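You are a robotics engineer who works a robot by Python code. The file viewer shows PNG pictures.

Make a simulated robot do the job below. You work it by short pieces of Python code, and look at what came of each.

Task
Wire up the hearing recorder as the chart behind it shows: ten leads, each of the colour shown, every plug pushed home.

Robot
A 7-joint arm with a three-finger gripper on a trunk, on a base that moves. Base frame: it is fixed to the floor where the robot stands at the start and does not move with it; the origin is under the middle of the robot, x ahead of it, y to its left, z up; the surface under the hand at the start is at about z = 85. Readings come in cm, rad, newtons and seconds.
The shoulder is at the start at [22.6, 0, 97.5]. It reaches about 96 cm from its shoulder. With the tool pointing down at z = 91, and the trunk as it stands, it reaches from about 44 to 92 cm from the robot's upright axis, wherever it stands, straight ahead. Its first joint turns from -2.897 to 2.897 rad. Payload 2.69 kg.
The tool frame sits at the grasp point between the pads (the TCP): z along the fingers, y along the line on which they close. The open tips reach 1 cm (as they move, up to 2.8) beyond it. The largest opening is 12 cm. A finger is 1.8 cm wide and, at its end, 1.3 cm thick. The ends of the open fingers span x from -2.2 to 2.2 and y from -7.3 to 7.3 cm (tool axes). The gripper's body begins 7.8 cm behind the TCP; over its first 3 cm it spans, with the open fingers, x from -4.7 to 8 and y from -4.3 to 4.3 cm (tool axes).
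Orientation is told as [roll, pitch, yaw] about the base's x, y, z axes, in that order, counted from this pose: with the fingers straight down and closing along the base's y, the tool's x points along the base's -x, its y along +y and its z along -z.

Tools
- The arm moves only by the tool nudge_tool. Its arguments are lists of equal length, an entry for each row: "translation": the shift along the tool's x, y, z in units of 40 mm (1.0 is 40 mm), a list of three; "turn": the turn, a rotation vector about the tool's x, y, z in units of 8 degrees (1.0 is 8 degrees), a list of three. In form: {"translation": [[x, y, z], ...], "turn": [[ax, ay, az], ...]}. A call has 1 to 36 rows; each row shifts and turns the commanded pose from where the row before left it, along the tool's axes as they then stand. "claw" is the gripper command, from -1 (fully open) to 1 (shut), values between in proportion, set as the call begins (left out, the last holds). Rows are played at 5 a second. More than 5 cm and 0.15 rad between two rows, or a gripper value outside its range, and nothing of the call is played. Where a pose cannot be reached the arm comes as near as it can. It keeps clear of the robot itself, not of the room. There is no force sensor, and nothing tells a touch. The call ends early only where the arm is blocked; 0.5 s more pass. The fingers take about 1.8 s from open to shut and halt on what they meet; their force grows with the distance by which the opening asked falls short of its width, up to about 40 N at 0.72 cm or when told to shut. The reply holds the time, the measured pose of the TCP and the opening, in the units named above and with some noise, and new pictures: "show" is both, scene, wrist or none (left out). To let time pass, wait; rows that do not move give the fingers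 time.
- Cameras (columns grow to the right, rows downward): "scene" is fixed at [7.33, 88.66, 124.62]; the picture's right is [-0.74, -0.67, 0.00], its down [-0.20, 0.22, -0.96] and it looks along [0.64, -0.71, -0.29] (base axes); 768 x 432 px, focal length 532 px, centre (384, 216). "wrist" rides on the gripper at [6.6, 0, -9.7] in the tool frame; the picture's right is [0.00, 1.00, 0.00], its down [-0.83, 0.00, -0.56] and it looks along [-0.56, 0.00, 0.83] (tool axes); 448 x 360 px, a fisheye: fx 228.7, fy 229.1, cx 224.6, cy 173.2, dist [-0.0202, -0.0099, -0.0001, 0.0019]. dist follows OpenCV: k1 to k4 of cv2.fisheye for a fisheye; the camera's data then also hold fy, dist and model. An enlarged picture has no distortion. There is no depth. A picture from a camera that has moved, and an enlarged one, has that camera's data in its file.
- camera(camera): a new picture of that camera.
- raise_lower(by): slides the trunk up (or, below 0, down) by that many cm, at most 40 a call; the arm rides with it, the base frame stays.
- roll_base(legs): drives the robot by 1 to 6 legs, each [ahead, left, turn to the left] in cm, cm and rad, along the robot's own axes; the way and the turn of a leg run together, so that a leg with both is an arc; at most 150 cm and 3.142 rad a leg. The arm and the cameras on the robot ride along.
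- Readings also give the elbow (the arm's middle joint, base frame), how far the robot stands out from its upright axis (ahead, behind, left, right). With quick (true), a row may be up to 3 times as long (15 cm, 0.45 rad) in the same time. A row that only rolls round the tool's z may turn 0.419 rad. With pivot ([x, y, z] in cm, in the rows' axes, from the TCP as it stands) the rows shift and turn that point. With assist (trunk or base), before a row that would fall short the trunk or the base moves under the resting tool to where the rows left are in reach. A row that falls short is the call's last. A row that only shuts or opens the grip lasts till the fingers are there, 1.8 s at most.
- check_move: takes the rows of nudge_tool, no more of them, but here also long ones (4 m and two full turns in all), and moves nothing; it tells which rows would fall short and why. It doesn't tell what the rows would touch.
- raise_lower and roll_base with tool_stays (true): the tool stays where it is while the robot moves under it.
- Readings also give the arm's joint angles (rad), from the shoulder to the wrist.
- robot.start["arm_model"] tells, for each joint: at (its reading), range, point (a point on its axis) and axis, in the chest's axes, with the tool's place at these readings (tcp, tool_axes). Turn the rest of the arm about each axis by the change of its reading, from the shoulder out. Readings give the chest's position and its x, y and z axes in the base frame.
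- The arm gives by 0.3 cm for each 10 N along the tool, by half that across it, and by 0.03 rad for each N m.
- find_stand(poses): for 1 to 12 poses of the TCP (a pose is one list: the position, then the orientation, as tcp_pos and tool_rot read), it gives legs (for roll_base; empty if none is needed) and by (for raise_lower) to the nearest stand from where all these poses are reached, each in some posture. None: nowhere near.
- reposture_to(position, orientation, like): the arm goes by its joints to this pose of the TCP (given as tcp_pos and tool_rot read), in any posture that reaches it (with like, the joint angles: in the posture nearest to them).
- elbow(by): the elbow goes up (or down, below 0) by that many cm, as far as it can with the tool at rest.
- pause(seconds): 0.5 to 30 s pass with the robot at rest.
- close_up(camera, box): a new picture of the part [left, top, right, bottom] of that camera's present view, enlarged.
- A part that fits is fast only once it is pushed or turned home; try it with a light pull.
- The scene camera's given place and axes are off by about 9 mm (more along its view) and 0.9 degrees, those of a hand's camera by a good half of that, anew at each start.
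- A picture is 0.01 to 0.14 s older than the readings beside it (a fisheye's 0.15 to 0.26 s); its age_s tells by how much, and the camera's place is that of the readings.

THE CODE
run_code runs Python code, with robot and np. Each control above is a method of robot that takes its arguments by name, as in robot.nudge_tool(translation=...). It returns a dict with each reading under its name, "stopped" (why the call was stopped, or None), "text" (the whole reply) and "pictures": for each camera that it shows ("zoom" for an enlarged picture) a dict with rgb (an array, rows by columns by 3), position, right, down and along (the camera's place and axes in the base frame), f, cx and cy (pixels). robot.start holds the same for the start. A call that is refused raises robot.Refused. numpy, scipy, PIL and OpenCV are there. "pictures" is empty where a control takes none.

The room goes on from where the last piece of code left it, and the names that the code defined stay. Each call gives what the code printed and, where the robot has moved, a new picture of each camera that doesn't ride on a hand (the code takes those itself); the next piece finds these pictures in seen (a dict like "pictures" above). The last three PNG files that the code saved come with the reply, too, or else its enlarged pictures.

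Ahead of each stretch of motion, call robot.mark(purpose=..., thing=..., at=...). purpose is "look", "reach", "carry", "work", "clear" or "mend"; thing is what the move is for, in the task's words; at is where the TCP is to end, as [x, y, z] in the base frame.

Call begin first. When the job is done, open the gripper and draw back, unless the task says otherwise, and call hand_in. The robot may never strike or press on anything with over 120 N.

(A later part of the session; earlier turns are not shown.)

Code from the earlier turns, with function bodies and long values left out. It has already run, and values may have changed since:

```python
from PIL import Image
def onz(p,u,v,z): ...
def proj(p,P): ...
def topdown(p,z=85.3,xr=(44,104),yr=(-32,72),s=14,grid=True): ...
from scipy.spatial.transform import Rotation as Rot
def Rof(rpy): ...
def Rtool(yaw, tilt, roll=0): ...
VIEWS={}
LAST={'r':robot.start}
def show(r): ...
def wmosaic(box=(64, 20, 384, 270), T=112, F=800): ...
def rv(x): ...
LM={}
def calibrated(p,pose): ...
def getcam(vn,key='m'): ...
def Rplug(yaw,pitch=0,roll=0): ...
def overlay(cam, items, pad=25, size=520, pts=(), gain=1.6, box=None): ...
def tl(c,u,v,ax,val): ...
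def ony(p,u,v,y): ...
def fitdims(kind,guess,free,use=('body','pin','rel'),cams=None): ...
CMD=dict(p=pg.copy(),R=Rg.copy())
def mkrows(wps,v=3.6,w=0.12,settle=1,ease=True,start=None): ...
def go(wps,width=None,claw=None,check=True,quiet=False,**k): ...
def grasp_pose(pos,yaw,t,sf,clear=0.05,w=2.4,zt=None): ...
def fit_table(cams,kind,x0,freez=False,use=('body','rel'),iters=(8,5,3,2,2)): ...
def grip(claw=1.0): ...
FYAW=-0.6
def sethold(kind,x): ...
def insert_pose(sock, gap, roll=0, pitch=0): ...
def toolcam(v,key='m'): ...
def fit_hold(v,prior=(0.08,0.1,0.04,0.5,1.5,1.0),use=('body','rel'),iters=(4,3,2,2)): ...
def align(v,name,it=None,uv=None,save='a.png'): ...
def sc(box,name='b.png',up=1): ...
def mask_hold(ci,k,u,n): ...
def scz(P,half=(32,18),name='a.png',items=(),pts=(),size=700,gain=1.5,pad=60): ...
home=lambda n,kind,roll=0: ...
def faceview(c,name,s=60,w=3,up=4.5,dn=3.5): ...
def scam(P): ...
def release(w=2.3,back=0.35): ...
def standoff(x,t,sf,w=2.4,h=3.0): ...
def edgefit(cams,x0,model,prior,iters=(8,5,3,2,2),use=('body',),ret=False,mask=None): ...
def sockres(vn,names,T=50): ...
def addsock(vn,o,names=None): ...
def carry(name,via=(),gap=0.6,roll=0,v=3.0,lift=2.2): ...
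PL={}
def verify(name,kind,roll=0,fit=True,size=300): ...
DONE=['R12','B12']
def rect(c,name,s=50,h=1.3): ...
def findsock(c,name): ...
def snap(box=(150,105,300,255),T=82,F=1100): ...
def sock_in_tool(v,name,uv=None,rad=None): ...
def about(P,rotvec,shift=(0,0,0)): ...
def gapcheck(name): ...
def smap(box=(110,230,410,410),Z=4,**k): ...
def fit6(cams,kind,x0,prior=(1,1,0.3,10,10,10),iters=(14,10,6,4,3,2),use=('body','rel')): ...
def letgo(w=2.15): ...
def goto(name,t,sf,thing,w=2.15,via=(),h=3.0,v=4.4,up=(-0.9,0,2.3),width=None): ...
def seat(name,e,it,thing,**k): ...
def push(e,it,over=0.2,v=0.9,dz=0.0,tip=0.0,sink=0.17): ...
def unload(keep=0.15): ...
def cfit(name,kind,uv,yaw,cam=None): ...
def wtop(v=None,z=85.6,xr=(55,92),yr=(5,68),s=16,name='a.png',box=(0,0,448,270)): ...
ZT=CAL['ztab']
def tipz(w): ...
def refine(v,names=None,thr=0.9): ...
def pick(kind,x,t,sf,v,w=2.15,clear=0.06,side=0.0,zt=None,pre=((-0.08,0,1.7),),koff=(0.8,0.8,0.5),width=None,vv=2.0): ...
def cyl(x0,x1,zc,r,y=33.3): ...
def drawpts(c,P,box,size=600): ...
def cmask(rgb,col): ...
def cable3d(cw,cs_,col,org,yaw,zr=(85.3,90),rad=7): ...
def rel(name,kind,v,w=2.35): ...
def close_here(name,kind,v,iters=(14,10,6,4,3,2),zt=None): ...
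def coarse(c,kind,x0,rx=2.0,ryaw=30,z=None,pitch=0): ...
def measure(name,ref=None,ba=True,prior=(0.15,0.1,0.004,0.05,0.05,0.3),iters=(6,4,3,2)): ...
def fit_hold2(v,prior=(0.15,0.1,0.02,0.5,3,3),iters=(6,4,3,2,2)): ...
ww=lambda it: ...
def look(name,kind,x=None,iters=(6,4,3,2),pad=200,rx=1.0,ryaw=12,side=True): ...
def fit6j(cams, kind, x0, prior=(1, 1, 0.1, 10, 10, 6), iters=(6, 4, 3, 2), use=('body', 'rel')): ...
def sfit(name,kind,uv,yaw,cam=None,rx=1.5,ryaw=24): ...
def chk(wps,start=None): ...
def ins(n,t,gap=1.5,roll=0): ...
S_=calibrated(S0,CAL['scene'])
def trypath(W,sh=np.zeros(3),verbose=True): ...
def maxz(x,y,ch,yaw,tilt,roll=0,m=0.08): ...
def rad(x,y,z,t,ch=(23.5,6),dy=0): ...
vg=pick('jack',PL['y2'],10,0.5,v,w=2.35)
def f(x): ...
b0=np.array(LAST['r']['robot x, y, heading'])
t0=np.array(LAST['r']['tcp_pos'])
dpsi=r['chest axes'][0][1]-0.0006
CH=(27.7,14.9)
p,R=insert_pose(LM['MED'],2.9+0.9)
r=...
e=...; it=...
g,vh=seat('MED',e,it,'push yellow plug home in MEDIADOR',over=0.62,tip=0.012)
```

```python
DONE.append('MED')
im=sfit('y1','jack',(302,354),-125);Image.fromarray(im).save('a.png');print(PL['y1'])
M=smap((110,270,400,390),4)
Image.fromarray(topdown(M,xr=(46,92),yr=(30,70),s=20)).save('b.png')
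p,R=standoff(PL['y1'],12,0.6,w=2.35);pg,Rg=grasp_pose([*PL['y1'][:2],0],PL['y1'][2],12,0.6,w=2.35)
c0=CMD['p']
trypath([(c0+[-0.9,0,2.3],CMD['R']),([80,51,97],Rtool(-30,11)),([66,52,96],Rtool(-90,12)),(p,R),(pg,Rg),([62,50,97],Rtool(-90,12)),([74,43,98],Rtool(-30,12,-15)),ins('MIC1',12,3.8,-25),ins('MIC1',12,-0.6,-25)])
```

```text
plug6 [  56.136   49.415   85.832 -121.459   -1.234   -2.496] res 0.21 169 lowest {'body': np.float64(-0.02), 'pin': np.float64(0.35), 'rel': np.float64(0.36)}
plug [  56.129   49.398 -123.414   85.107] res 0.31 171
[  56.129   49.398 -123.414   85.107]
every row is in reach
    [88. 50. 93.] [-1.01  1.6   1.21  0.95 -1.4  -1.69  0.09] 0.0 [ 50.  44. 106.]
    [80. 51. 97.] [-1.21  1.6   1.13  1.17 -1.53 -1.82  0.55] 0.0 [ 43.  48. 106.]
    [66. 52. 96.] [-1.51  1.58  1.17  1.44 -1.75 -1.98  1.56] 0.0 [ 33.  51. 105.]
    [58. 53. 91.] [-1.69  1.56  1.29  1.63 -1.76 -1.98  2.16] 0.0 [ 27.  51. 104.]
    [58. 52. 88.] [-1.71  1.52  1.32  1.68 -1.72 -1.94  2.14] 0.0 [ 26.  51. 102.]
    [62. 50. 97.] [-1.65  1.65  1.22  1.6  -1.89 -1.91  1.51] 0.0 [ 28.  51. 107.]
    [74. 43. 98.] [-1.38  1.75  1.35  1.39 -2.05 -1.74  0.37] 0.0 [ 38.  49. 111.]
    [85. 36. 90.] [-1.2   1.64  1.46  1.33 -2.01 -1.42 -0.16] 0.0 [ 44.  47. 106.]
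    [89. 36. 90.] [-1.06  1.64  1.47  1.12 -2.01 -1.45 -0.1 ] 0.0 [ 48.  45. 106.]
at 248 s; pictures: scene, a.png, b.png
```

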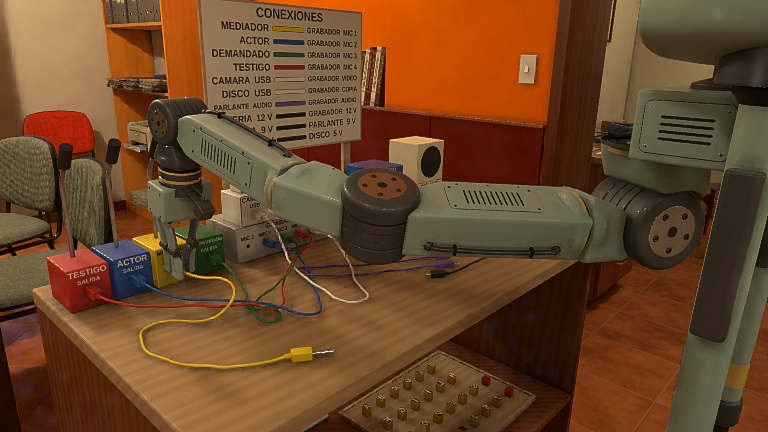

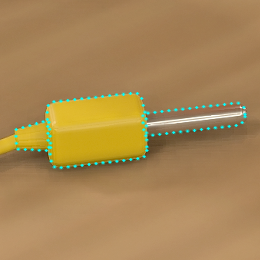

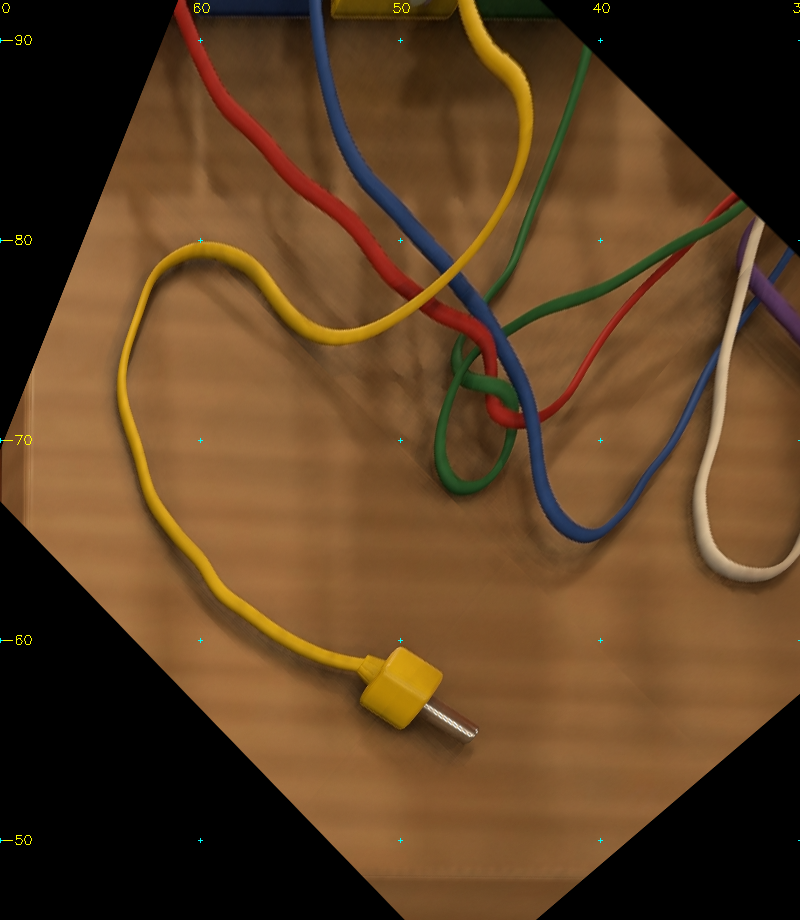

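```python
robot.mark(purpose='clear',thing='yellow plug in MEDIADOR',at=(CMD['p']+[-0.9,0,2.3]).round(1).tolist())
unload();letgo(2.35)
c0=CMD['p'].copy();robot.mark(purpose='reach',thing='free yellow plug',at=pg.round(1).tolist())
r=go([(c0+[-0.9,0,2.3],CMD['R']),(c0+[-3.0,0.2,4.6],Rtool(-6,10)),([76,51,96.5],Rtool(-50,11)),([63,52.5,94],Rtool(-108,12)),(p,R)],v=4.4,w=0.145,settle=3)
if r:
    v=look('y1','jack');rel('y1','jack',v,2.35);print(v['tool'][0]-v['cmd'][0],Rot.from_matrix(v['tool'][1]@v['cmd'][1].T).as_rotvec()*1000)
    Image.fromarray(verify('MED','jack')).save('a.png')
```

```text
back 0.58
open t 249.6 w 2.36
t 253.9 tcp [58.67, 52.93, 91.34] err [0.31 0.14 0.11] [-5. -1. -3.] w 2.36 q [-1.72  1.78  1.48  1.61 -1.96 -1.78  2.23] el [ 26.  50. 111.] ch 102.7
plug6 [  56.251   49.402   85.857 -123.286   -6.065    0.103] res 0.38 145 lowest {'body': np.float64(0.05), 'pin': np.float64(0.15), 'rel': np.float64(0.62)}
plug [  56.191   49.314 -123.364   85.107] res 0.67 150
sf 1.57 side -0.07 clear 3.13
[0.248 0.07  0.083] [-5.128 -1.294 -3.189]
MED depth,z,roll [ 0.058 -0.035  0.099] res 0.44 128
at 254 s; pictures: scene, l.png, a.png
```

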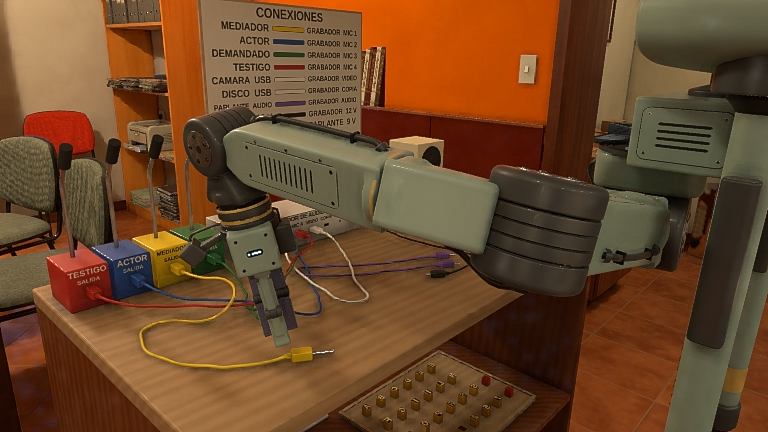

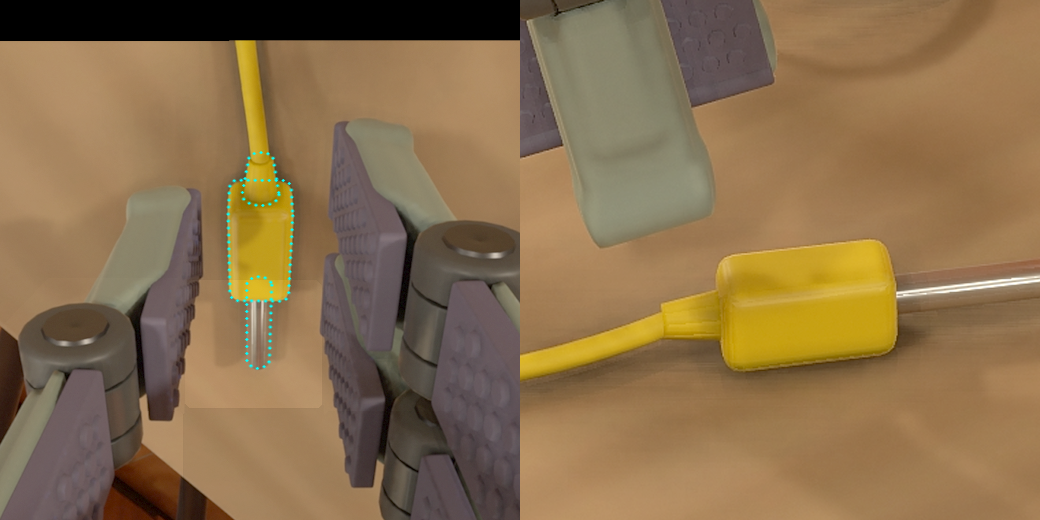

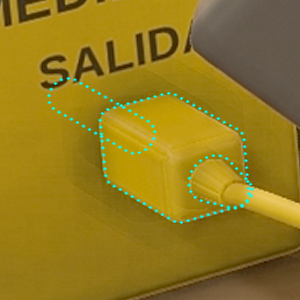

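```python
vg=pick('jack',PL['y1'],12,0.58,v,w=2.35)
im=scz(np.r_[PL['y1'][:2],86.2]+[0.8,1.2,0],name='a.png',size=500,pad=190)
```

```text
t 255.1 tcp [58.18, 52.05, 88.26] err [0.38 0.05 0.06] [-5. -1. -2.] w 2.36 q [-1.74  1.74  1.5   1.67 -1.92 -1.74  2.2 ] el [ 25.  50. 109.] ch 102.7
grip t 256.1 tcp [58.18, 52.05, 88.25] err [0.38 0.05 0.05] w 1.52 None
in hand: d [-0.008 -0.02  -0.   ] roll,pitch,yaw [ 0.003 -0.001 -0.311] res 0.68 143
grasp pose - plan [ 0.089  0.015 -0.022]
at 256 s; pictures: scene, g.png, a.png
```

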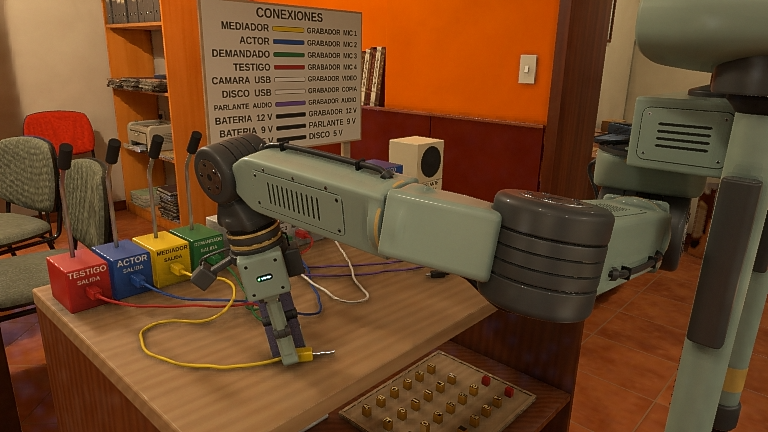

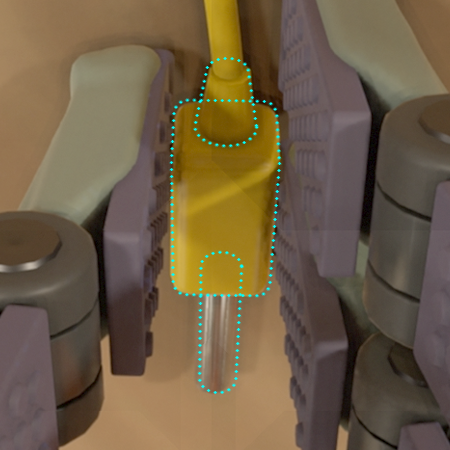

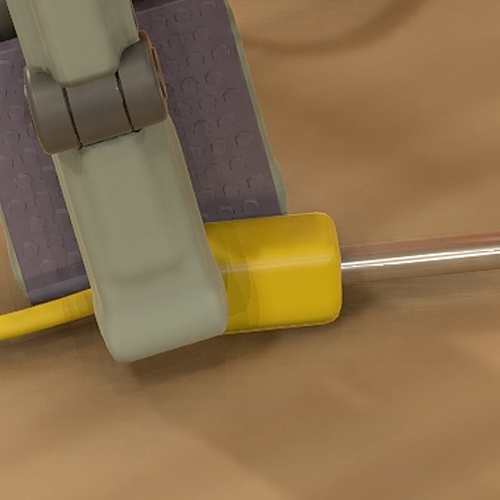

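```python
p,R=insert_pose(LM['MIC1'],3.8,-25);print(p)
robot.mark(purpose='carry',thing='yellow plug to MIC 1',at=p.round(1).tolist())
c0=CMD['p'].copy()
r=go([(c0+[0.3,-0.4,2.5],CMD['R']),([63,47,96],Rtool(-85,12,-3)),([73,41.5,97.5],Rtool(-30,12,-14)),(p+[-3.6,1.6,3.3],Rtool(-4,12,-24)),(p+[-0.9,0.25,0.5],R),(p,R)],v=3.4,w=0.14,settle=3)
if r: e,it,v=measure('MIC1',vg)
z=sc([200,190,328,262],'b.png')
```

```text
[84.407 36.397 90.27 ]
t 260.8 tcp [84.53, 36.49, 90.2] err [ 0.12  0.09 -0.07] [-1. -1. -4.] w 1.52 q [-1.2   1.76  1.6   1.31 -2.18 -1.35 -0.1 ] el [ 44.  47. 110.] ch 102.72
  COPIA [-0.25 -0.03];  AUDIO [-0.29 -0.03]; pose fix [ 0.088  0.049 -0.036] tool-cmd [ 0.275  0.142 -0.075]
in hand: d [ 0.004 -0.005 -0.   ] roll,pitch,yaw [ 0.002 -0.    -0.301] res 0.79 143
socket off [ 0.03  -0.017] score 0.89
tip->socket (along, left, up) [ 0.615 -0.073  0.05 ] axis yaw,pitch deg [-0.453  0.171]
at 261 s; pictures: scene, m.png, b.png
```

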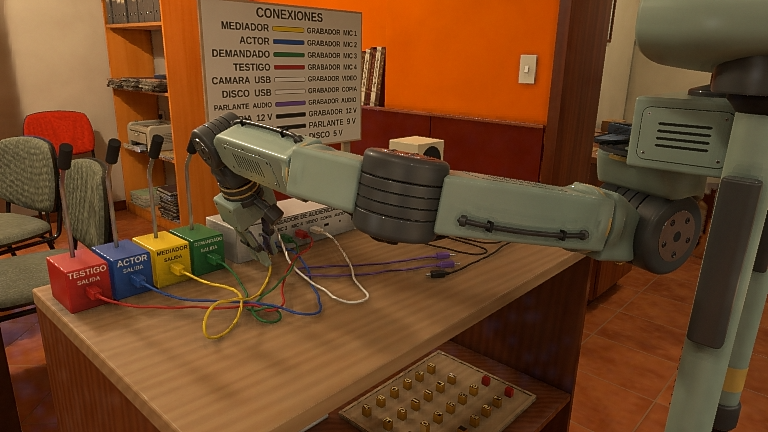

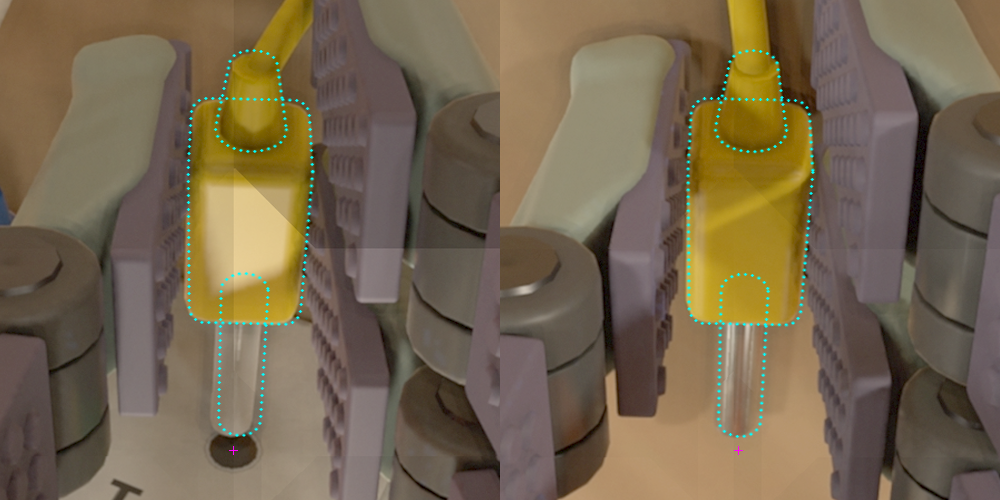

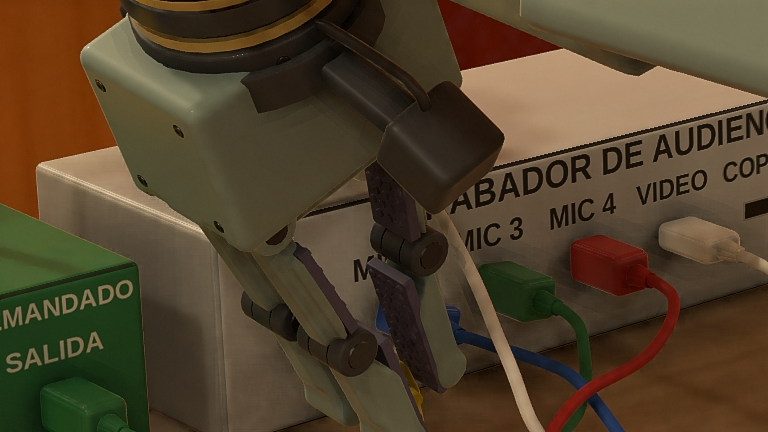

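```python
m=wmosaic((60,60,390,300),110,700)
c=calibrated(m,v['pose'])
pts=[LM['CAM']+[a,b,c_] for a in (0,-2.7) for b in (-.82,.82) for c_ in (-.48,.48)]
im=overlay(c,[],pts=pts,size=800,gain=1.5,pad=0,box=[0,0,c['rgb'].shape[1],c['rgb'].shape[0]])
Image.fromarray(im).save('a.png')
pf=v['tool'][0]+Rplug(FYAW)@[e[0]+2.9,e[1],e[2]];Rt=v['tool'][1]
for P in pts: print((Rt.T@(P-pf)).round(2))
print('lens',[(Rt.T@(np.array(P)-pf)).round(2) for P in ([90.05,34.9,100.1],[90.05,34.43,101.2],[91.5,36.5,97.5],[91.5,36.5,91.5])])
```

```text
[-3.59 -5.07 -0.86]
[-3.77 -5.47 -1.71]
[-3.72 -3.58 -1.54]
[-3.9  -3.99 -2.39]
[-0.94 -5.09 -1.41]
[-1.12 -5.49 -2.26]
[-1.07 -3.6  -2.09]
[-1.25 -4.01 -2.94]
lens [array([-3.53, -5.54, -7.72]), array([-3.7 , -6.43, -8.5 ]), array([-4.6 , -2.98, -5.79]), array([-3.47, -0.44, -0.47])]
at 261 s; pictures: a.png
```

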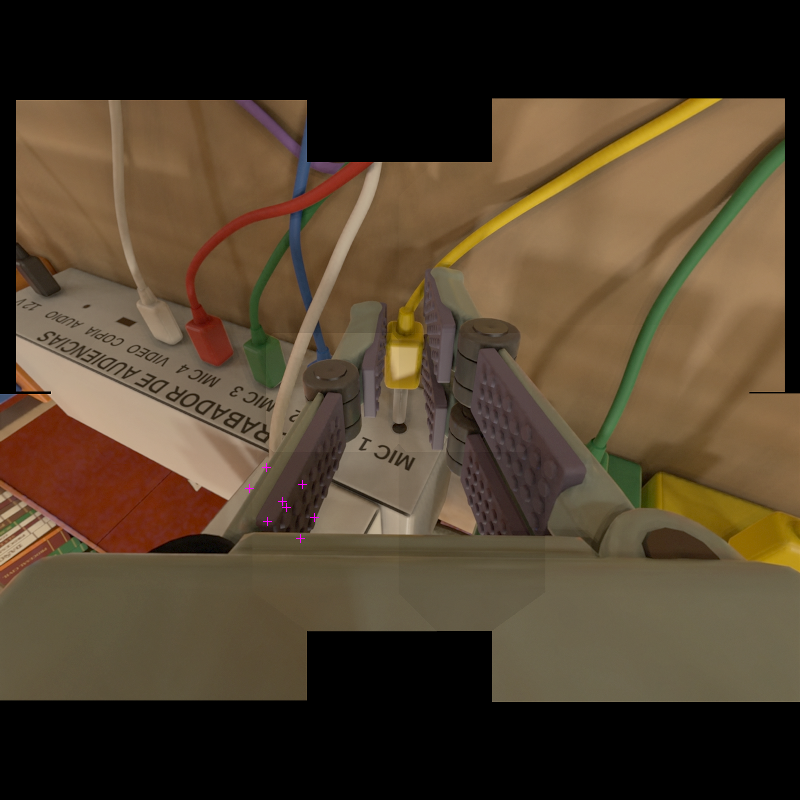

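```python
g,vh=seat('MIC1',e,it,'push yellow plug home in MIC 1',over=0.62,tip=0.012)
z=sc([215,215,295,260],'b.png')
```

```text
t 262.7 stop None err [-0.49  0.23  0.2 ] [-1. 18. -6.] w 1.52
in hand: d [ 0.027 -0.007 -0.   ] roll,pitch,yaw [ 0.002 -0.001 -0.2  ] res 0.49 143
front gap [ 0.162 -0.061 -0.061] chest [1.0, 0.0007, 0.0016]
at 263 s; pictures: scene, f.png, b.png
```

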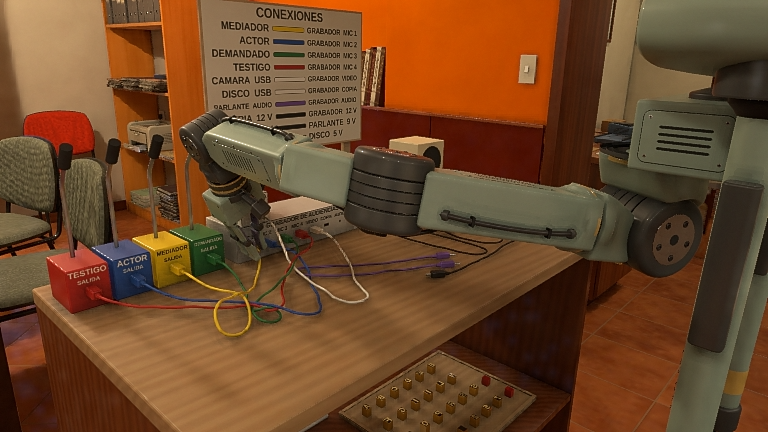

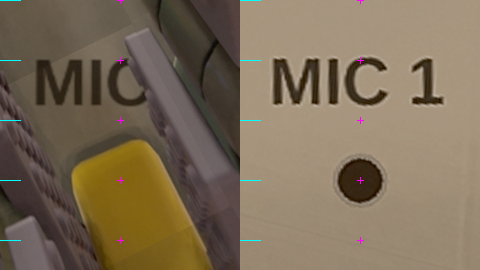

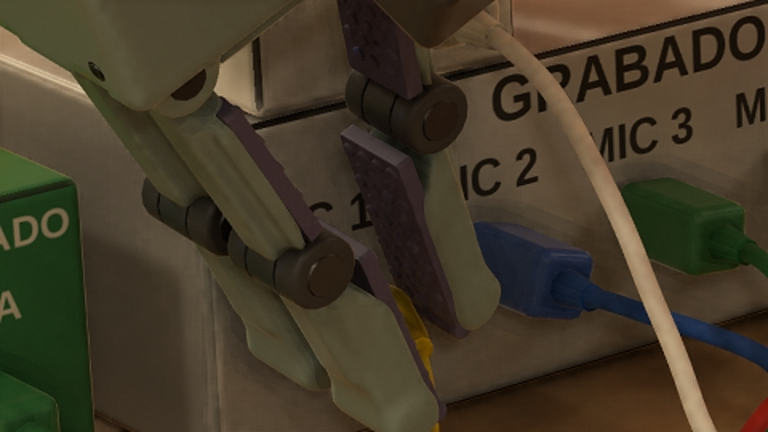

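```python
DONE.append('MIC1');print(PL)
for uv in ((448.7,220.8),(462.5,220.8)): print(onz(S_,*uv,ZT+0.48))
print([k for k in VIEWS][-12:])
import glob,os
print(sorted(glob.glob('*.png'),key=os.path.getmtime)[-10:])
```

```text
{'g1': array([85.76 , 50.336, -1.615, 85.03 ]), 'g2': array([ 84.54 ,  48.691, -14.399,  85.03 ]), 'r1': array([82.865, 45.188,  0.233, 85.05 ]), 'r2': array([84.431, 41.824, 25.073, 85.107]), 'w1': array([ 83.538,  36.078, -22.   ,  85.107]), 'w2': array([81.139, 33.406,  1.203, 85.107]), 'b1': array([ 81.086,  24.689, -14.048,  85.03 ]), 'b2': array([80.235, 20.097,  1.132, 85.03 ]), 'k4': array([60.823, 62.987, 92.489, 85.107]), 'k3': array([61.42 , 16.551, 55.387, 85.107]), 'k2': array([72.494, 59.101, 71.256, 85.107]), 'k1': array([76.85 , 59.264, 82.155, 85.107]), 'k1b': array([52.848, 25.444, 60.998, 85.107]), 'y2': array([ 81.745, -26.196, -10.317,  85.107]), 'y1': array([  56.191,   49.314, -123.364,   85.107])}
[ 78.83  -13.405  85.587]
[ 76.465 -15.876  85.587]
['v71', 'v72', 'v73', 'v74', 'v75', 'v76', 'v77', 'v78', 'v79', 'v80', 'v81', 'v82']
['M0.png', 'm2.png', 'c.png', 'l.png', 'g.png', 'm.png', 'a.png', 'f.png', 'b.png']
at 263 s; pictures: none, as the robot has not moved
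```

```python
PL['w3']=np.array([80.15,-13.5,0,ZT]);PL['w4']=np.array([77.75,-15.5,15,ZT])
robot.mark(purpose='clear',thing='yellow plug in MIC 1',at=(CMD['p']+[-1.2,1.1,2.3]).round(1).tolist())
unload();letgo(2.2)
c0=CMD['p'].copy();R_=CMD['R'].copy()
p,R=standoff(PL['w3'],5,0.5,w=2.5,h=3.6)
robot.mark(purpose='reach',thing='white plug',at=grasp_pose([80.15,-13.5,0],0,5,0.5)[0].round(1).tolist())
r=go([(c0+[-1.0,1.0,2.1],R_),(c0+[-4.5,2.2,5.5],R_),([78,30,99.5],Rtool(0,9,-12)),([75,5,100],Rtool(0,6,-2)),([75.5,-11,96.5],Rtool(0,5)),(p,R)],v=4.4,settle=3)
if r:
    v=snap(box=(120,70,330,255),T=92,F=1000);refine(v);c=getcam(v['name'])
    Image.fromarray(c['rgb']).save('l.png')
    z=sc([425,200,505,245],'b.png')
    Image.fromarray(np.hstack([verify('MIC1','jack',-25),verify('CAM','usb')])).save('a.png')
```

```text
back 0.61
open t 264.0 w 2.16
t 268.2 tcp [76.41, -13.29, 91.85] err [0.09 0.21 0.23] [ 0.  3. -1.] w 2.17 q [-0.26  1.87  1.55  1.57 -1.79 -1.57 -1.31] el [ 62.  21. 113.] ch 102.56
  AUDIO [0.05 0.03]; pose fix [ 0.01  -0.023 -0.025] tool-cmd [-0.021  0.173  0.166]
MIC1 depth,z,roll [ 0.007 -0.043  0.041] res 0.32 120
CAM depth,z,roll [ 0.027 -0.08   0.635] res 0.65 101
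at 268 s; pictures: scene, l.png, b.png, a.png
```

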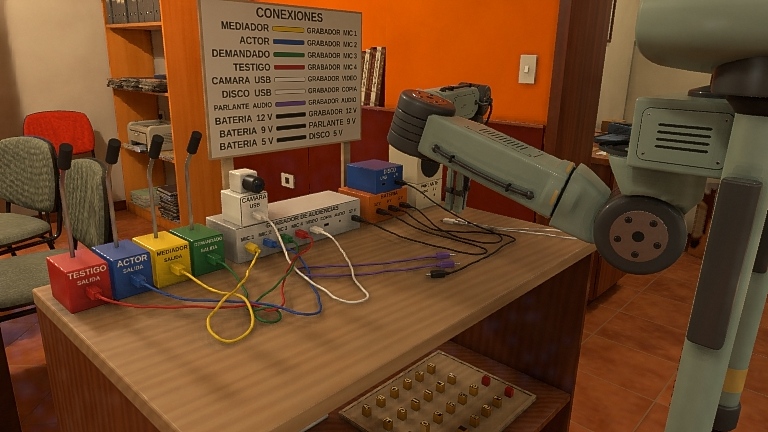

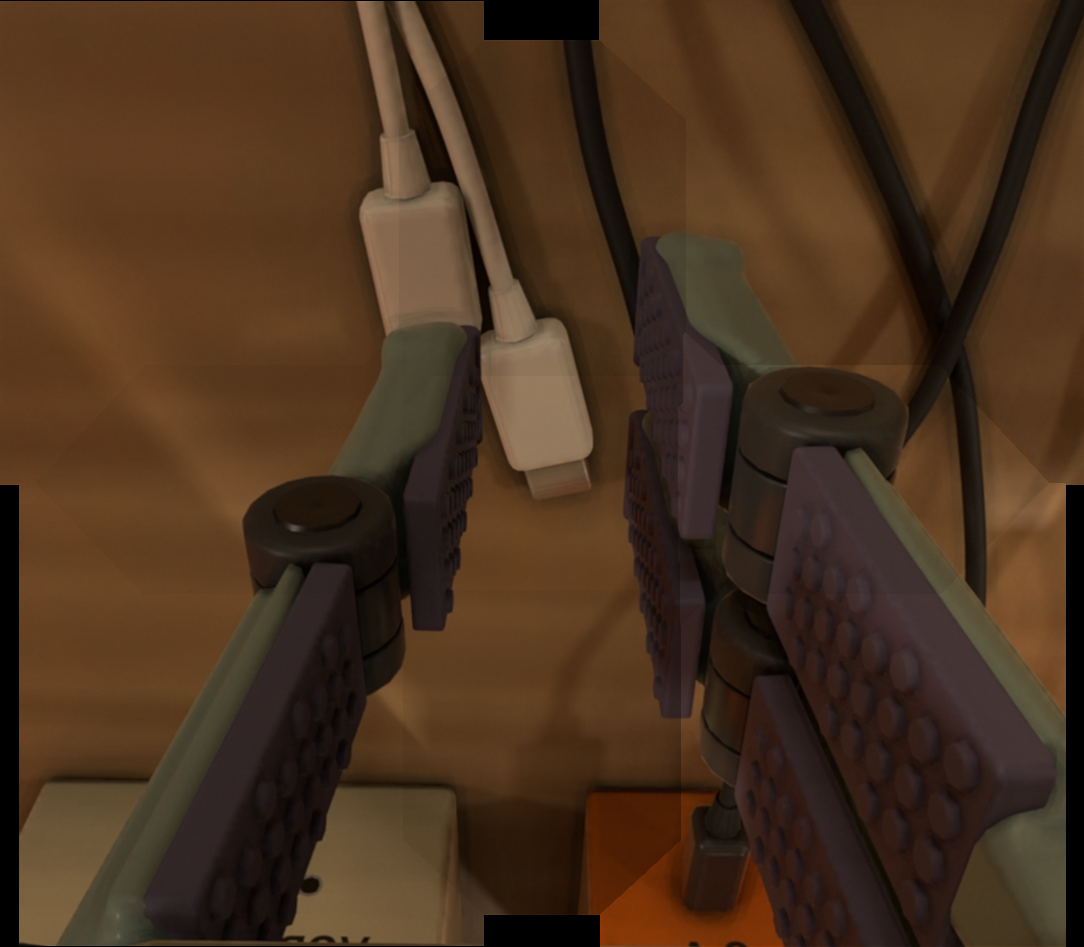

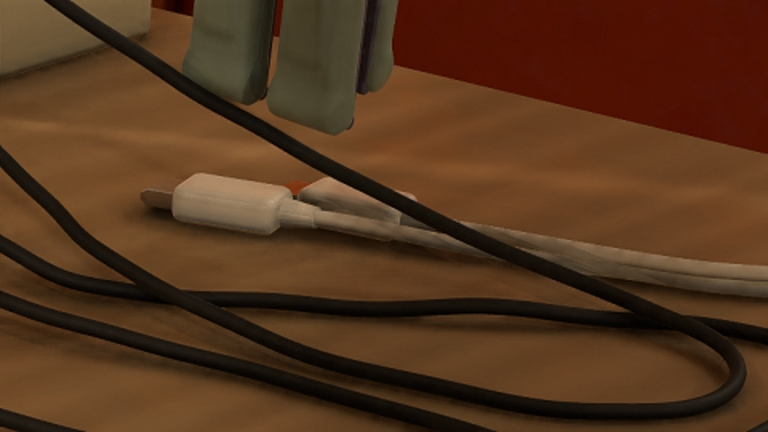

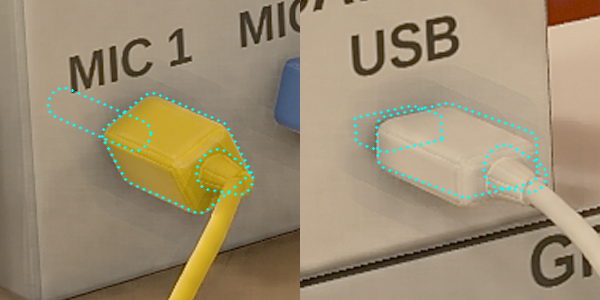

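```python
P3=onz(c,538,395,ZT+0.96);P4=onz(c,425,270,ZT+0.96);print(P3,P4)
ims=[];its=[]
cs=scam([77.5,-14.5,85.6])
for n,P,yw in (('w3',P3,14),('w4',P4,8)):
    x0=coarse(c,'usb',np.r_[P[:2]+Rplug(yw)[:2,0]*1.35,yw],rx=0.6,ryaw=12)
    fit6([c,cs],'usb',[x0[0],x0[1],ZT+0.48,x0[2],0,0],prior=(1,1,0.1,10,10,10),iters=(6,4,3,2))
    PL[n],it_=fit_table([c],'usb',x0,iters=(6,4,3,2));its.append(it_)
Image.fromarray(np.hstack([overlay(c,its,size=520,pad=80),overlay(cs,its,size=520,pad=40)])).save('l.png')
z=sc([480,212,560,257],'b.png')
m=calibrated(wmosaic((110,0,330,130),92,900),v['pose']);Image.fromarray(m['rgb']).save('a.png')
```

```text
[ 78.459 -13.626  86.067] [ 76.088 -15.53   86.067]
plug6 [ 80.171 -13.304  85.437  14.64   -0.14    0.494] res 0.31 296 lowest {'body': np.float64(-0.15), 'pin': np.float64(0.1), 'rel': np.float64(-0.04)}
plug [ 80.071 -13.317  14.625  85.107] res 0.41 155
plug6 [ 77.681 -15.446  85.414   7.878  -0.506   1.071] res 0.85 243 lowest {'body': np.float64(-0.18), 'pin': np.float64(0.06), 'rel': np.float64(-0.05)}
plug [ 77.617 -15.438   7.526  85.107] res 0.7 144
at 268 s; pictures: l.png, b.png, a.png
```

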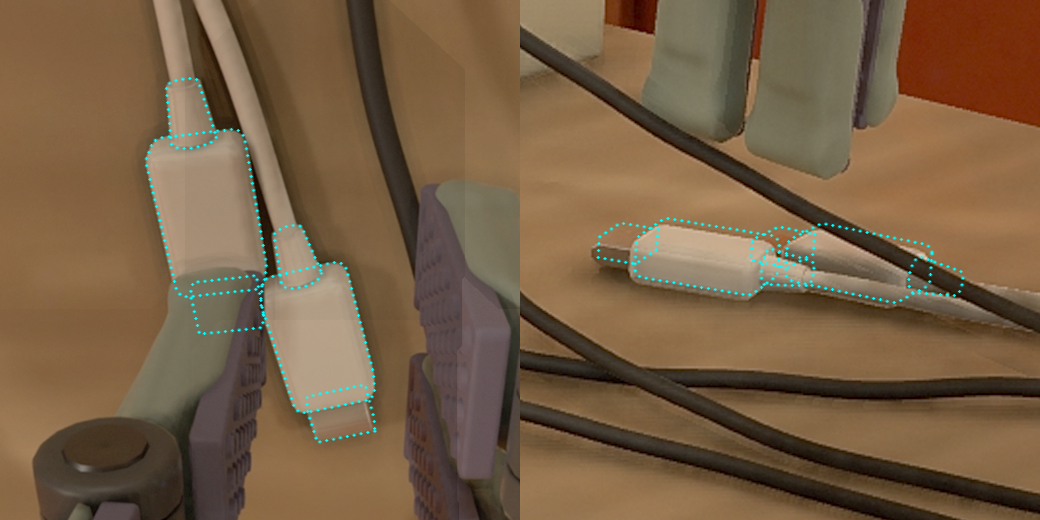

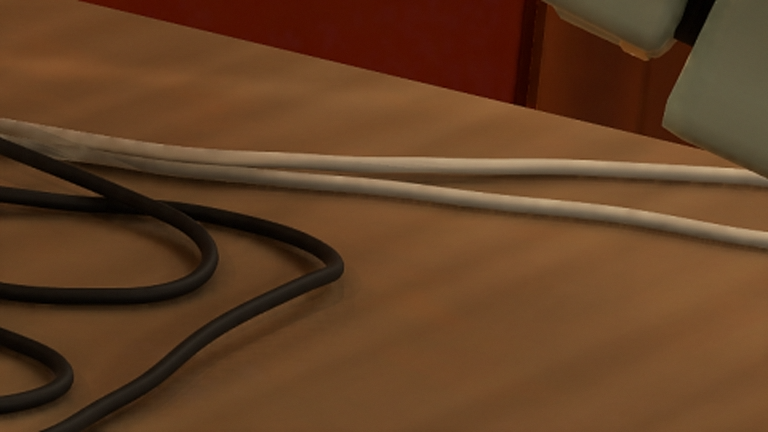

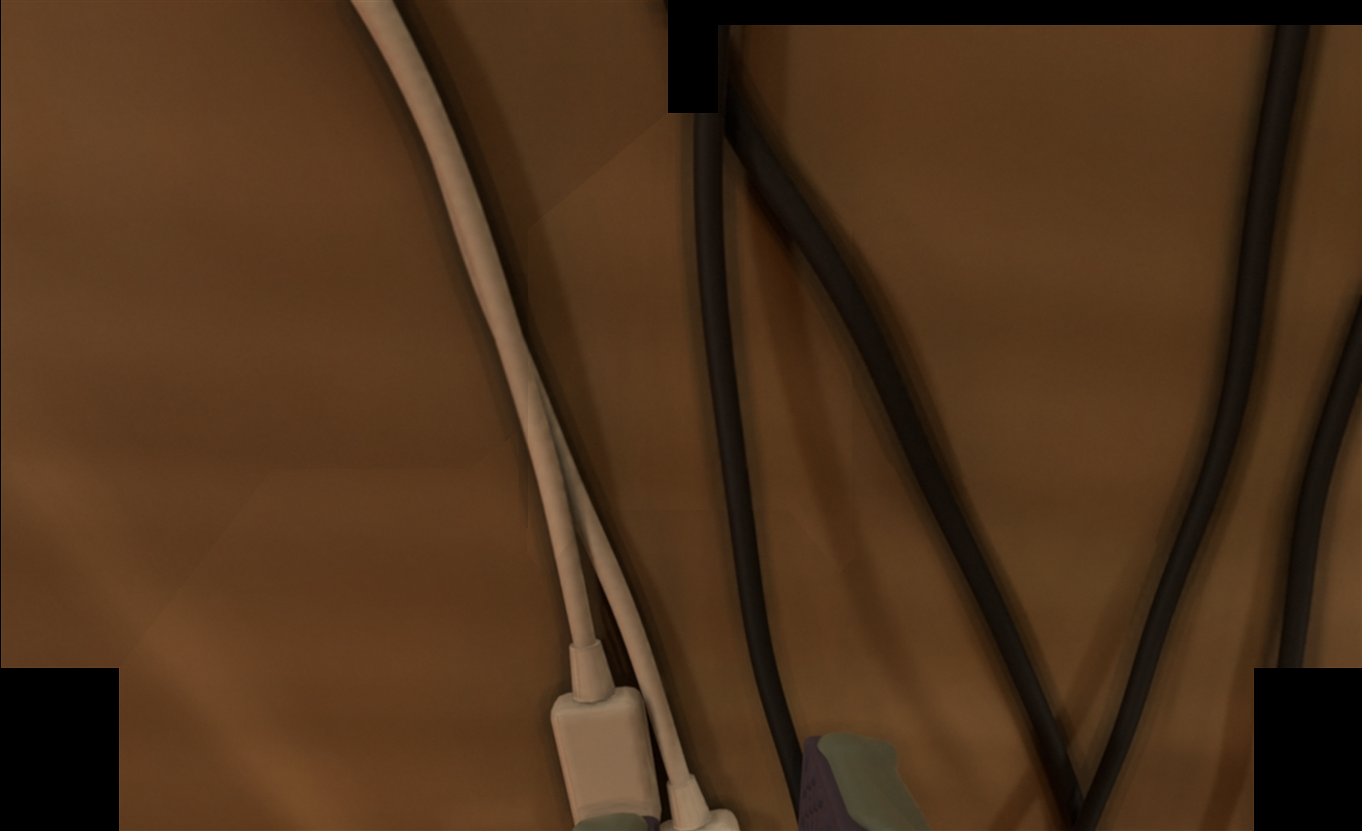

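```python
x,_=fit_table([c],'usb',PL['w3'],freez=True,iters=(4,3,2,2))
try:
    cable3d(c,cs,'black',PL['w3'][:2],PL['w3'][2],zr=(85.3,93),rad=8)
except Exception as ex: print(ex)
# manual: strand points seen by the scene camera, intersected with the wrist ray
for uv in ((576,60),(592,150),(615,230),(630,280)):
    zs=np.arange(85.3,92,0.5);P=np.array([onz(c,*uv,z) for z in zs]);u=proj(cs,P)
    g_=[cs['rgb'][int(b),int(a)].sum() if 0<=a<768 and 0<=b<432 else 999 for a,b in u];j=int(np.argmin(g_));print(uv,P[j].round(1),g_[j])
```

```text
plug [ 79.899 -13.327  14.819  85.366] res 0.34 149
black s 6.3 y 5.2 h 5.8 | black s 6.6 y 5.9 h 7.6 | black s 6.3 y 5.1 h 7.0 | black s 5.7 y 2.9 h 7.8 | black s 3.8 y 5.9 h 5.9 | black s 5.6 y 2.4 h 7.7 | black s 3.5 y 5.0 h 6.0 | black s 3.7 y 5.5 h 6.5 | black s 3.1 y 3.8 h 5.4 | black s 3.8 y 5.7 h 7.3 | black s 3.2 y 4.3 h 6.0 | black s 4.8 y 0.2 h 6.8 | black s 3.5 y 4.7 h 6.9 | black s 2.5 y 2.0 h 4.6 | black s 2.9 y 3.2 h 5.7 | black s 4.5 y -0.7 h 6.9 | black s 3.6 y 5.5 h 7.9 | black s 3.0 y 3.6 h 6.5 | black s 4.7 y 0.1 h 7.8 | black s 2.6 y 2.3 h 5.8 | black s 4.5 y -1.0 h 7.6 | black s 2.9 y 3.1 h 6.8 | black s 3.7 y -3.1 h 5.9 | black s 1.3 y -1.3 h 3.9 | black s 2.5 y 2.1 h 6.6 | black s 2.7 y 2.7 h 7.1 | black s 4.2 y -1.8 h 7.6 | black s 2.9 y 3.7 h 7.8 | black s 0.5 y 6.2 h 6.0 | black s 3.9 y -2.6 h 7.5 | black s 2.3 y 1.7 h 7.0 | black s 2.7 y 3.0 h 7.8 | black s 0.0 y 4.5 h 5.4 | black s 1.2 y -1.7 h 5.0 | black s 2.5 y 2.2 h 7.6 | black s 2.1 y 1.7 h 7.6 | black s -0.9 y 2.6 h 4.9 | black s 0.8 y -2.5 h 5.7 | black s -0.5 y 7.3 h 6.9 | black s 0.6 y -2.9 h 6.2 | black s -1.1 y 7.2 h 7.2 | black s 1.0 y -3.0 h 7.4 | black s -0.4 y -4.1 h 6.9 | black s -3.5 y 2.9 h 6.3 | black s -1.5 y -5.0 h 6.9 | black s -1.9 y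 -4.4 h 7.0 | black s -2.1 y -5.3 h 7.3 | 
(576, 60) [ 72.9 -13.1  85.8] 53
(592, 150) [ 73.9 -12.9  86.8] 36
(615, 230) [ 74.9 -12.5  87.3] 39
(630, 280) [ 74.3 -12.5  90.3] 73
at 268 s; pictures: none, as the robot has not moved
```

```python
pg,Rg=grasp_pose([*PL['w3'][:2],0],PL['w3'][2],4,0.48,clear=0.07,w=2.5);F=Rplug(PL['w3'][2])
off=(v['tool'][0]-v['cmd'][0])*[0.8,0.8,0.6];pc_=pg-off
robot.mark(purpose='reach',thing='white plug',at=pg.round(1).tolist())
r=go([(pc_+F@[0.6,-0.9,3.2],Rtool(10,4.5))]+[(pc_+F@np.array(a),Rg) for a in ([1.9,-0.9,1.7],[2.0,-0.1,1.2],[2.0,0,0.2],[1.2,0,0.02],[0,0,0])],v=1.3,settle=3,width=2.5)
v=snap(box=(120,70,330,255),T=92,F=1000);c=getcam(v['name']);print(v['tool'][0]-pg)
x0=coarse(c,'usb',PL['w3'],rx=0.8,ryaw=12);PL['w3'],it_=fit_table([c],'usb',x0,iters=(6,4,3,2));rel('w3','usb',v,2.5)
Image.fromarray(np.hstack([overlay(c,[it_],size=520,pad=200),scz(it_[1]-it_[2][:,0]*2.5+[0,0,1.2],name=None,size=520,pad=190)])).save('l.png')
```

```text
t 270.7 tcp [77.27, -14.09, 88.03] err [-0.05  0.09  0.12] [-4.  2. -2.] w 2.48 q [-0.22  1.83  1.62  1.52 -1.77 -1.54 -1.54] el [ 62.  19. 112.] ch 102.52
[-0.049 -0.151  0.069]
plug [ 79.039 -13.332  17.871  85.107] res 0.49 118
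sf -0.41 side 0.42 clear 0.14
at 271 s; pictures: scene, l.png
```

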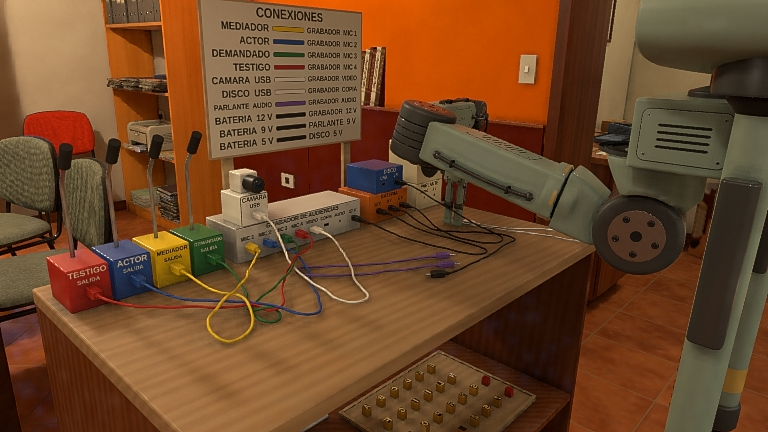

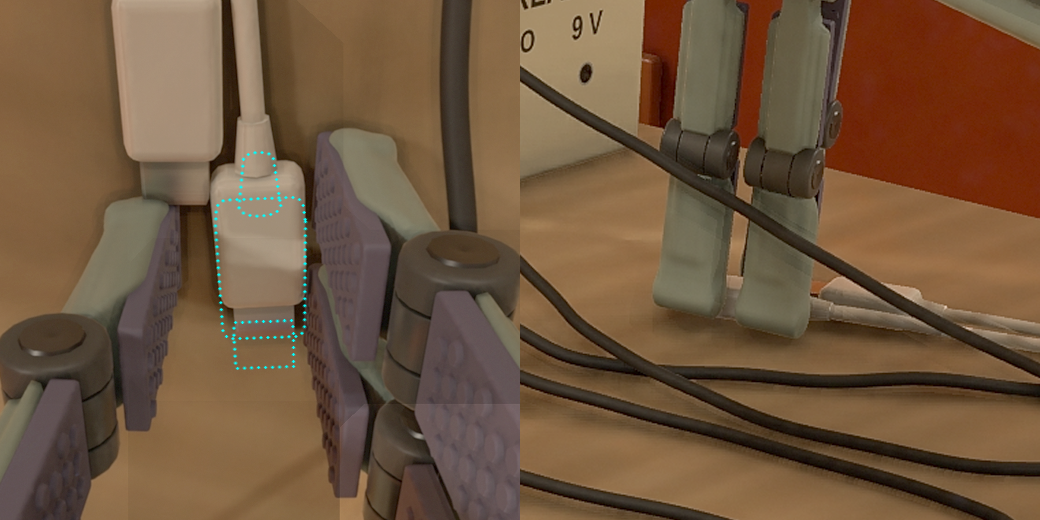

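```python
its=[]
for n,x in (('w3',[78.45,-13.55,17]),('w4',[75.5,-16.0,15])):
    x0=coarse(c,'usb',x,rx=0.7,ryaw=12);PL[n],it_=fit_table([c],'usb',x0,iters=(6,4,3,2));its.append(it_);rel(n,'usb',v,2.5)
Image.fromarray(overlay(c,its,size=600,pad=120)).save('l.png')
z=sc([540,215,620,260],'b.png')
```

```text
plug [ 78.34  -13.553  18.939  85.107] res 0.6 160
sf -1.13 side 0.44 clear 0.14
plug [ 75.905 -15.856  15.64   85.107] res 0.62 163
sf -4.12 side -1.18 clear 0.14
at 271 s; pictures: l.png, b.png
```

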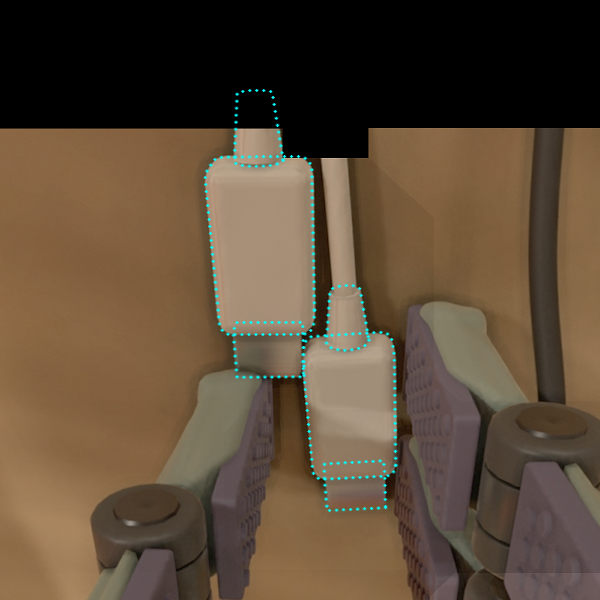

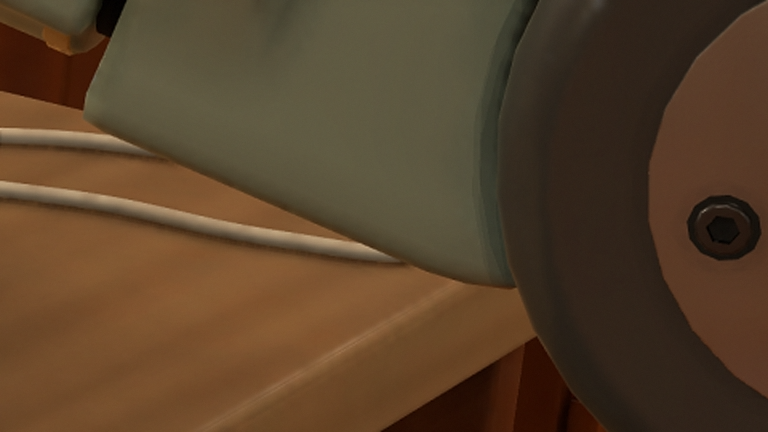

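```python
c0=CMD['p'].copy();R_=CMD['R'].copy();F=Rplug(14.625)
robot.mark(purpose='mend',thing='shift white plug clear of its neighbour',at=(c0+F@[-1.6,2.25,0]).round(1).tolist())
r=go([(c0+F@np.array(a),R_) for a in ([0.1,0.4,0],[0.1,1.5,0],[0.05,2.38,0],[-0.4,2.28,0],[-1.6,2.25,0])],v=0.9,settle=3,width=2.0)
v=snap(box=(120,70,330,255),T=92,F=1000);c=getcam(v['name']);print(v['tool'][0]-CMD['p'])
x0=coarse(c,'usb',np.r_[PL['w3'][:2]+F[:2,1]*1.9,16],rx=1.2,ryaw=16);PL['w3'],it_=fit_table([c],'usb',x0,iters=(6,4,3,2));rel('w3','usb',v,2.0)
Image.fromarray(np.hstack([overlay(c,[it_],size=520,pad=200),scz(it_[1]-it_[2][:,0]*2.5+[0,0,1.2],name=None,size=520,pad=190)])).save('l.png')
```

```text
t 272.8 tcp [75.39, -12.41, 88.03] err [ 0.19 -0.01  0.12] [-4.  2. -2.] w 1.99 q [-0.29  1.85  1.6   1.64 -1.78 -1.52 -1.59] el [ 62.  21. 113.] ch 102.41
[0.146 0.04  0.158]
plug [ 76.529 -11.638  29.112  85.107] res 0.5 119
sf -0.91 side 0.67 clear 0.16
at 273 s; pictures: scene, l.png
```

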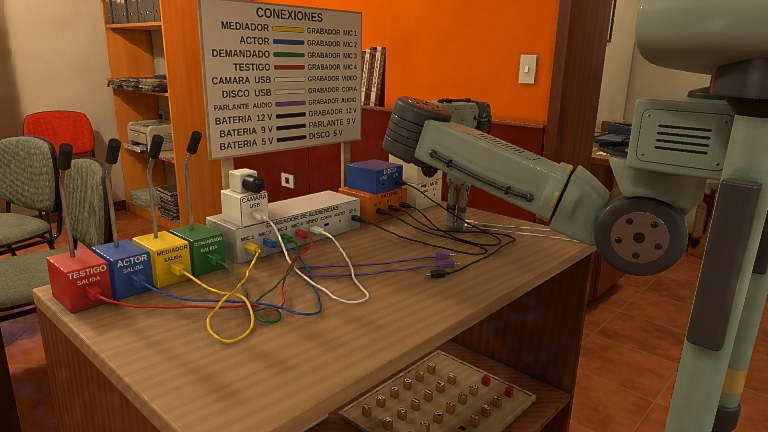

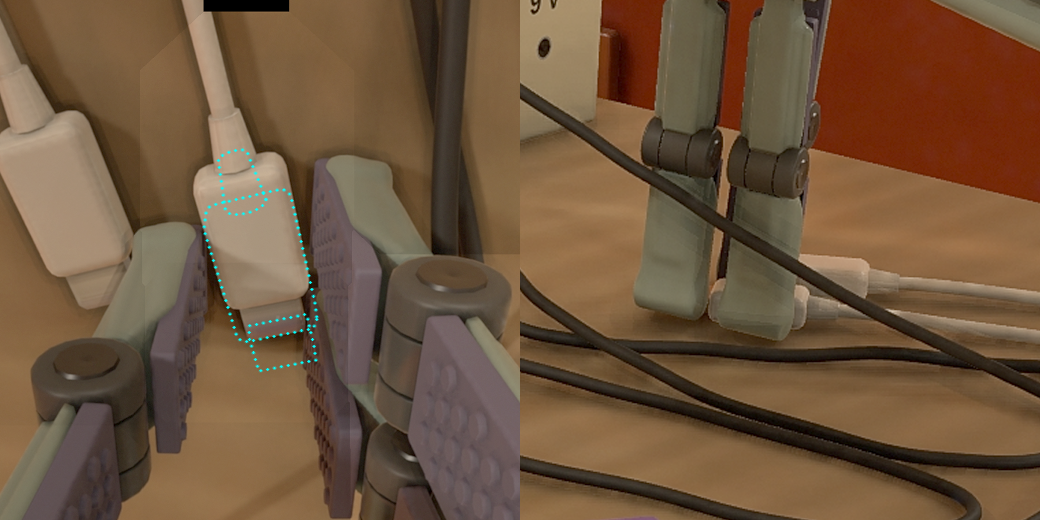

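```python
its=[]
P4=onz(c,*(np.array(proj(c,it_[1]-it_[2][:,0]*1.35)[0])),ZT+0.5)
for n,x in (('w3',[75.85,-12.0,29]),('w4',[76.0,-15.2,35])):
    x0=coarse(c,'usb',x,rx=0.5 if n=='w3' else 1.0,ryaw=12);PL[n],it_=fit_table([c],'usb',x0,iters=(6,4,3,2));its.append(it_);rel(n,'usb',v,2.0)
Image.fromarray(overlay(c,its,size=600,pad=120)).save('l.png')
F=Rplug(PL['w3'][2]);print(F.T@np.r_[PL['w4'][:2]-PL['w3'][:2],0])
```

```text
plug [ 75.871 -12.013  28.446  85.107] res 0.63 164
sf -1.67 side 0.64 clear 0.16
plug [ 76.052 -15.417  30.354  85.107] res 0.1 177
sf -3.22 side -2.33 clear 0.16
[-1.462 -3.079  0.   ]
at 273 s; pictures: l.png
```

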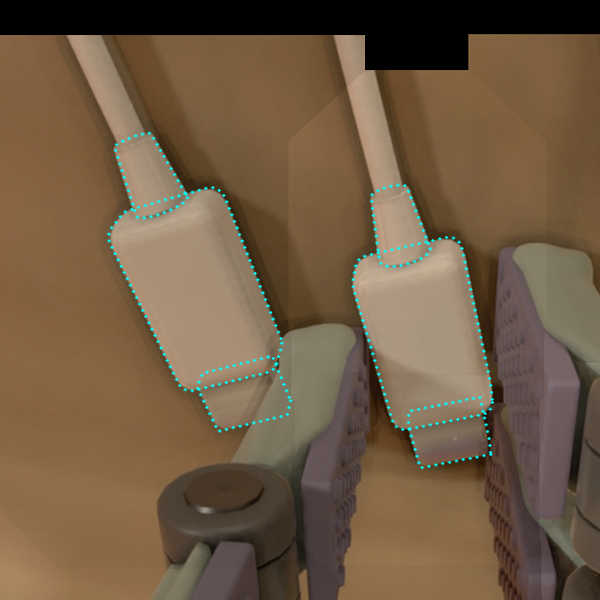

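```python
pg,Rg=grasp_pose([*PL['w3'][:2],0],PL['w3'][2],4,0.48,clear=0.07,w=2.8);F=Rplug(PL['w3'][2])
off=np.array([0.1,0.08,0.09]);pc_=pg-off
robot.mark(purpose='reach',thing='white plug',at=pg.round(1).tolist())
print(F.T@(CMD['p']-pc_))
c0=CMD['p'].copy()
r=go([(c0+F@[0.1,0,0],Rtool(17,4))]+[(pc_+F@np.array(a),Rg) for a in ([2.15,-0.25,0],[1.3,-0.15,0],[0,0,0])],v=0.9,w=0.06,settle=3,width=2.85)
v=snap(box=(120,70,330,255),T=92,F=1000);c=getcam(v['name']);print(v['tool'][0]-pg)
x0=coarse(c,'usb',PL['w3'],rx=0.5,ryaw=12);PL['w3'],it_=fit_table([c],'usb',x0,iters=(6,4,3,2));rel('w3','usb',v,2.85)
Image.fromarray(np.hstack([overlay(c,[it_],size=520,pad=200),scz(it_[1]-it_[2][:,0]*2.5+[0,0,1.2],name=None,size=520,pad=190)])).save('l.png')
```

```text
[ 2.214 -0.003 -0.019]
t 275.3 tcp [73.27, -13.38, 88.0] err [0.02 0.08 0.07] [-4.  2. -2.] w 2.9 q [-0.27  1.87  1.62  1.67 -1.8  -1.52 -1.89] el [ 62.  21. 113.] ch 102.84
[-0.131 -0.006 -0.009]
plug [ 75.775 -12.03   28.168  85.107] res 0.6 153
sf 0.52 side -0.01 clear 0.07
at 275 s; pictures: scene, l.png
```

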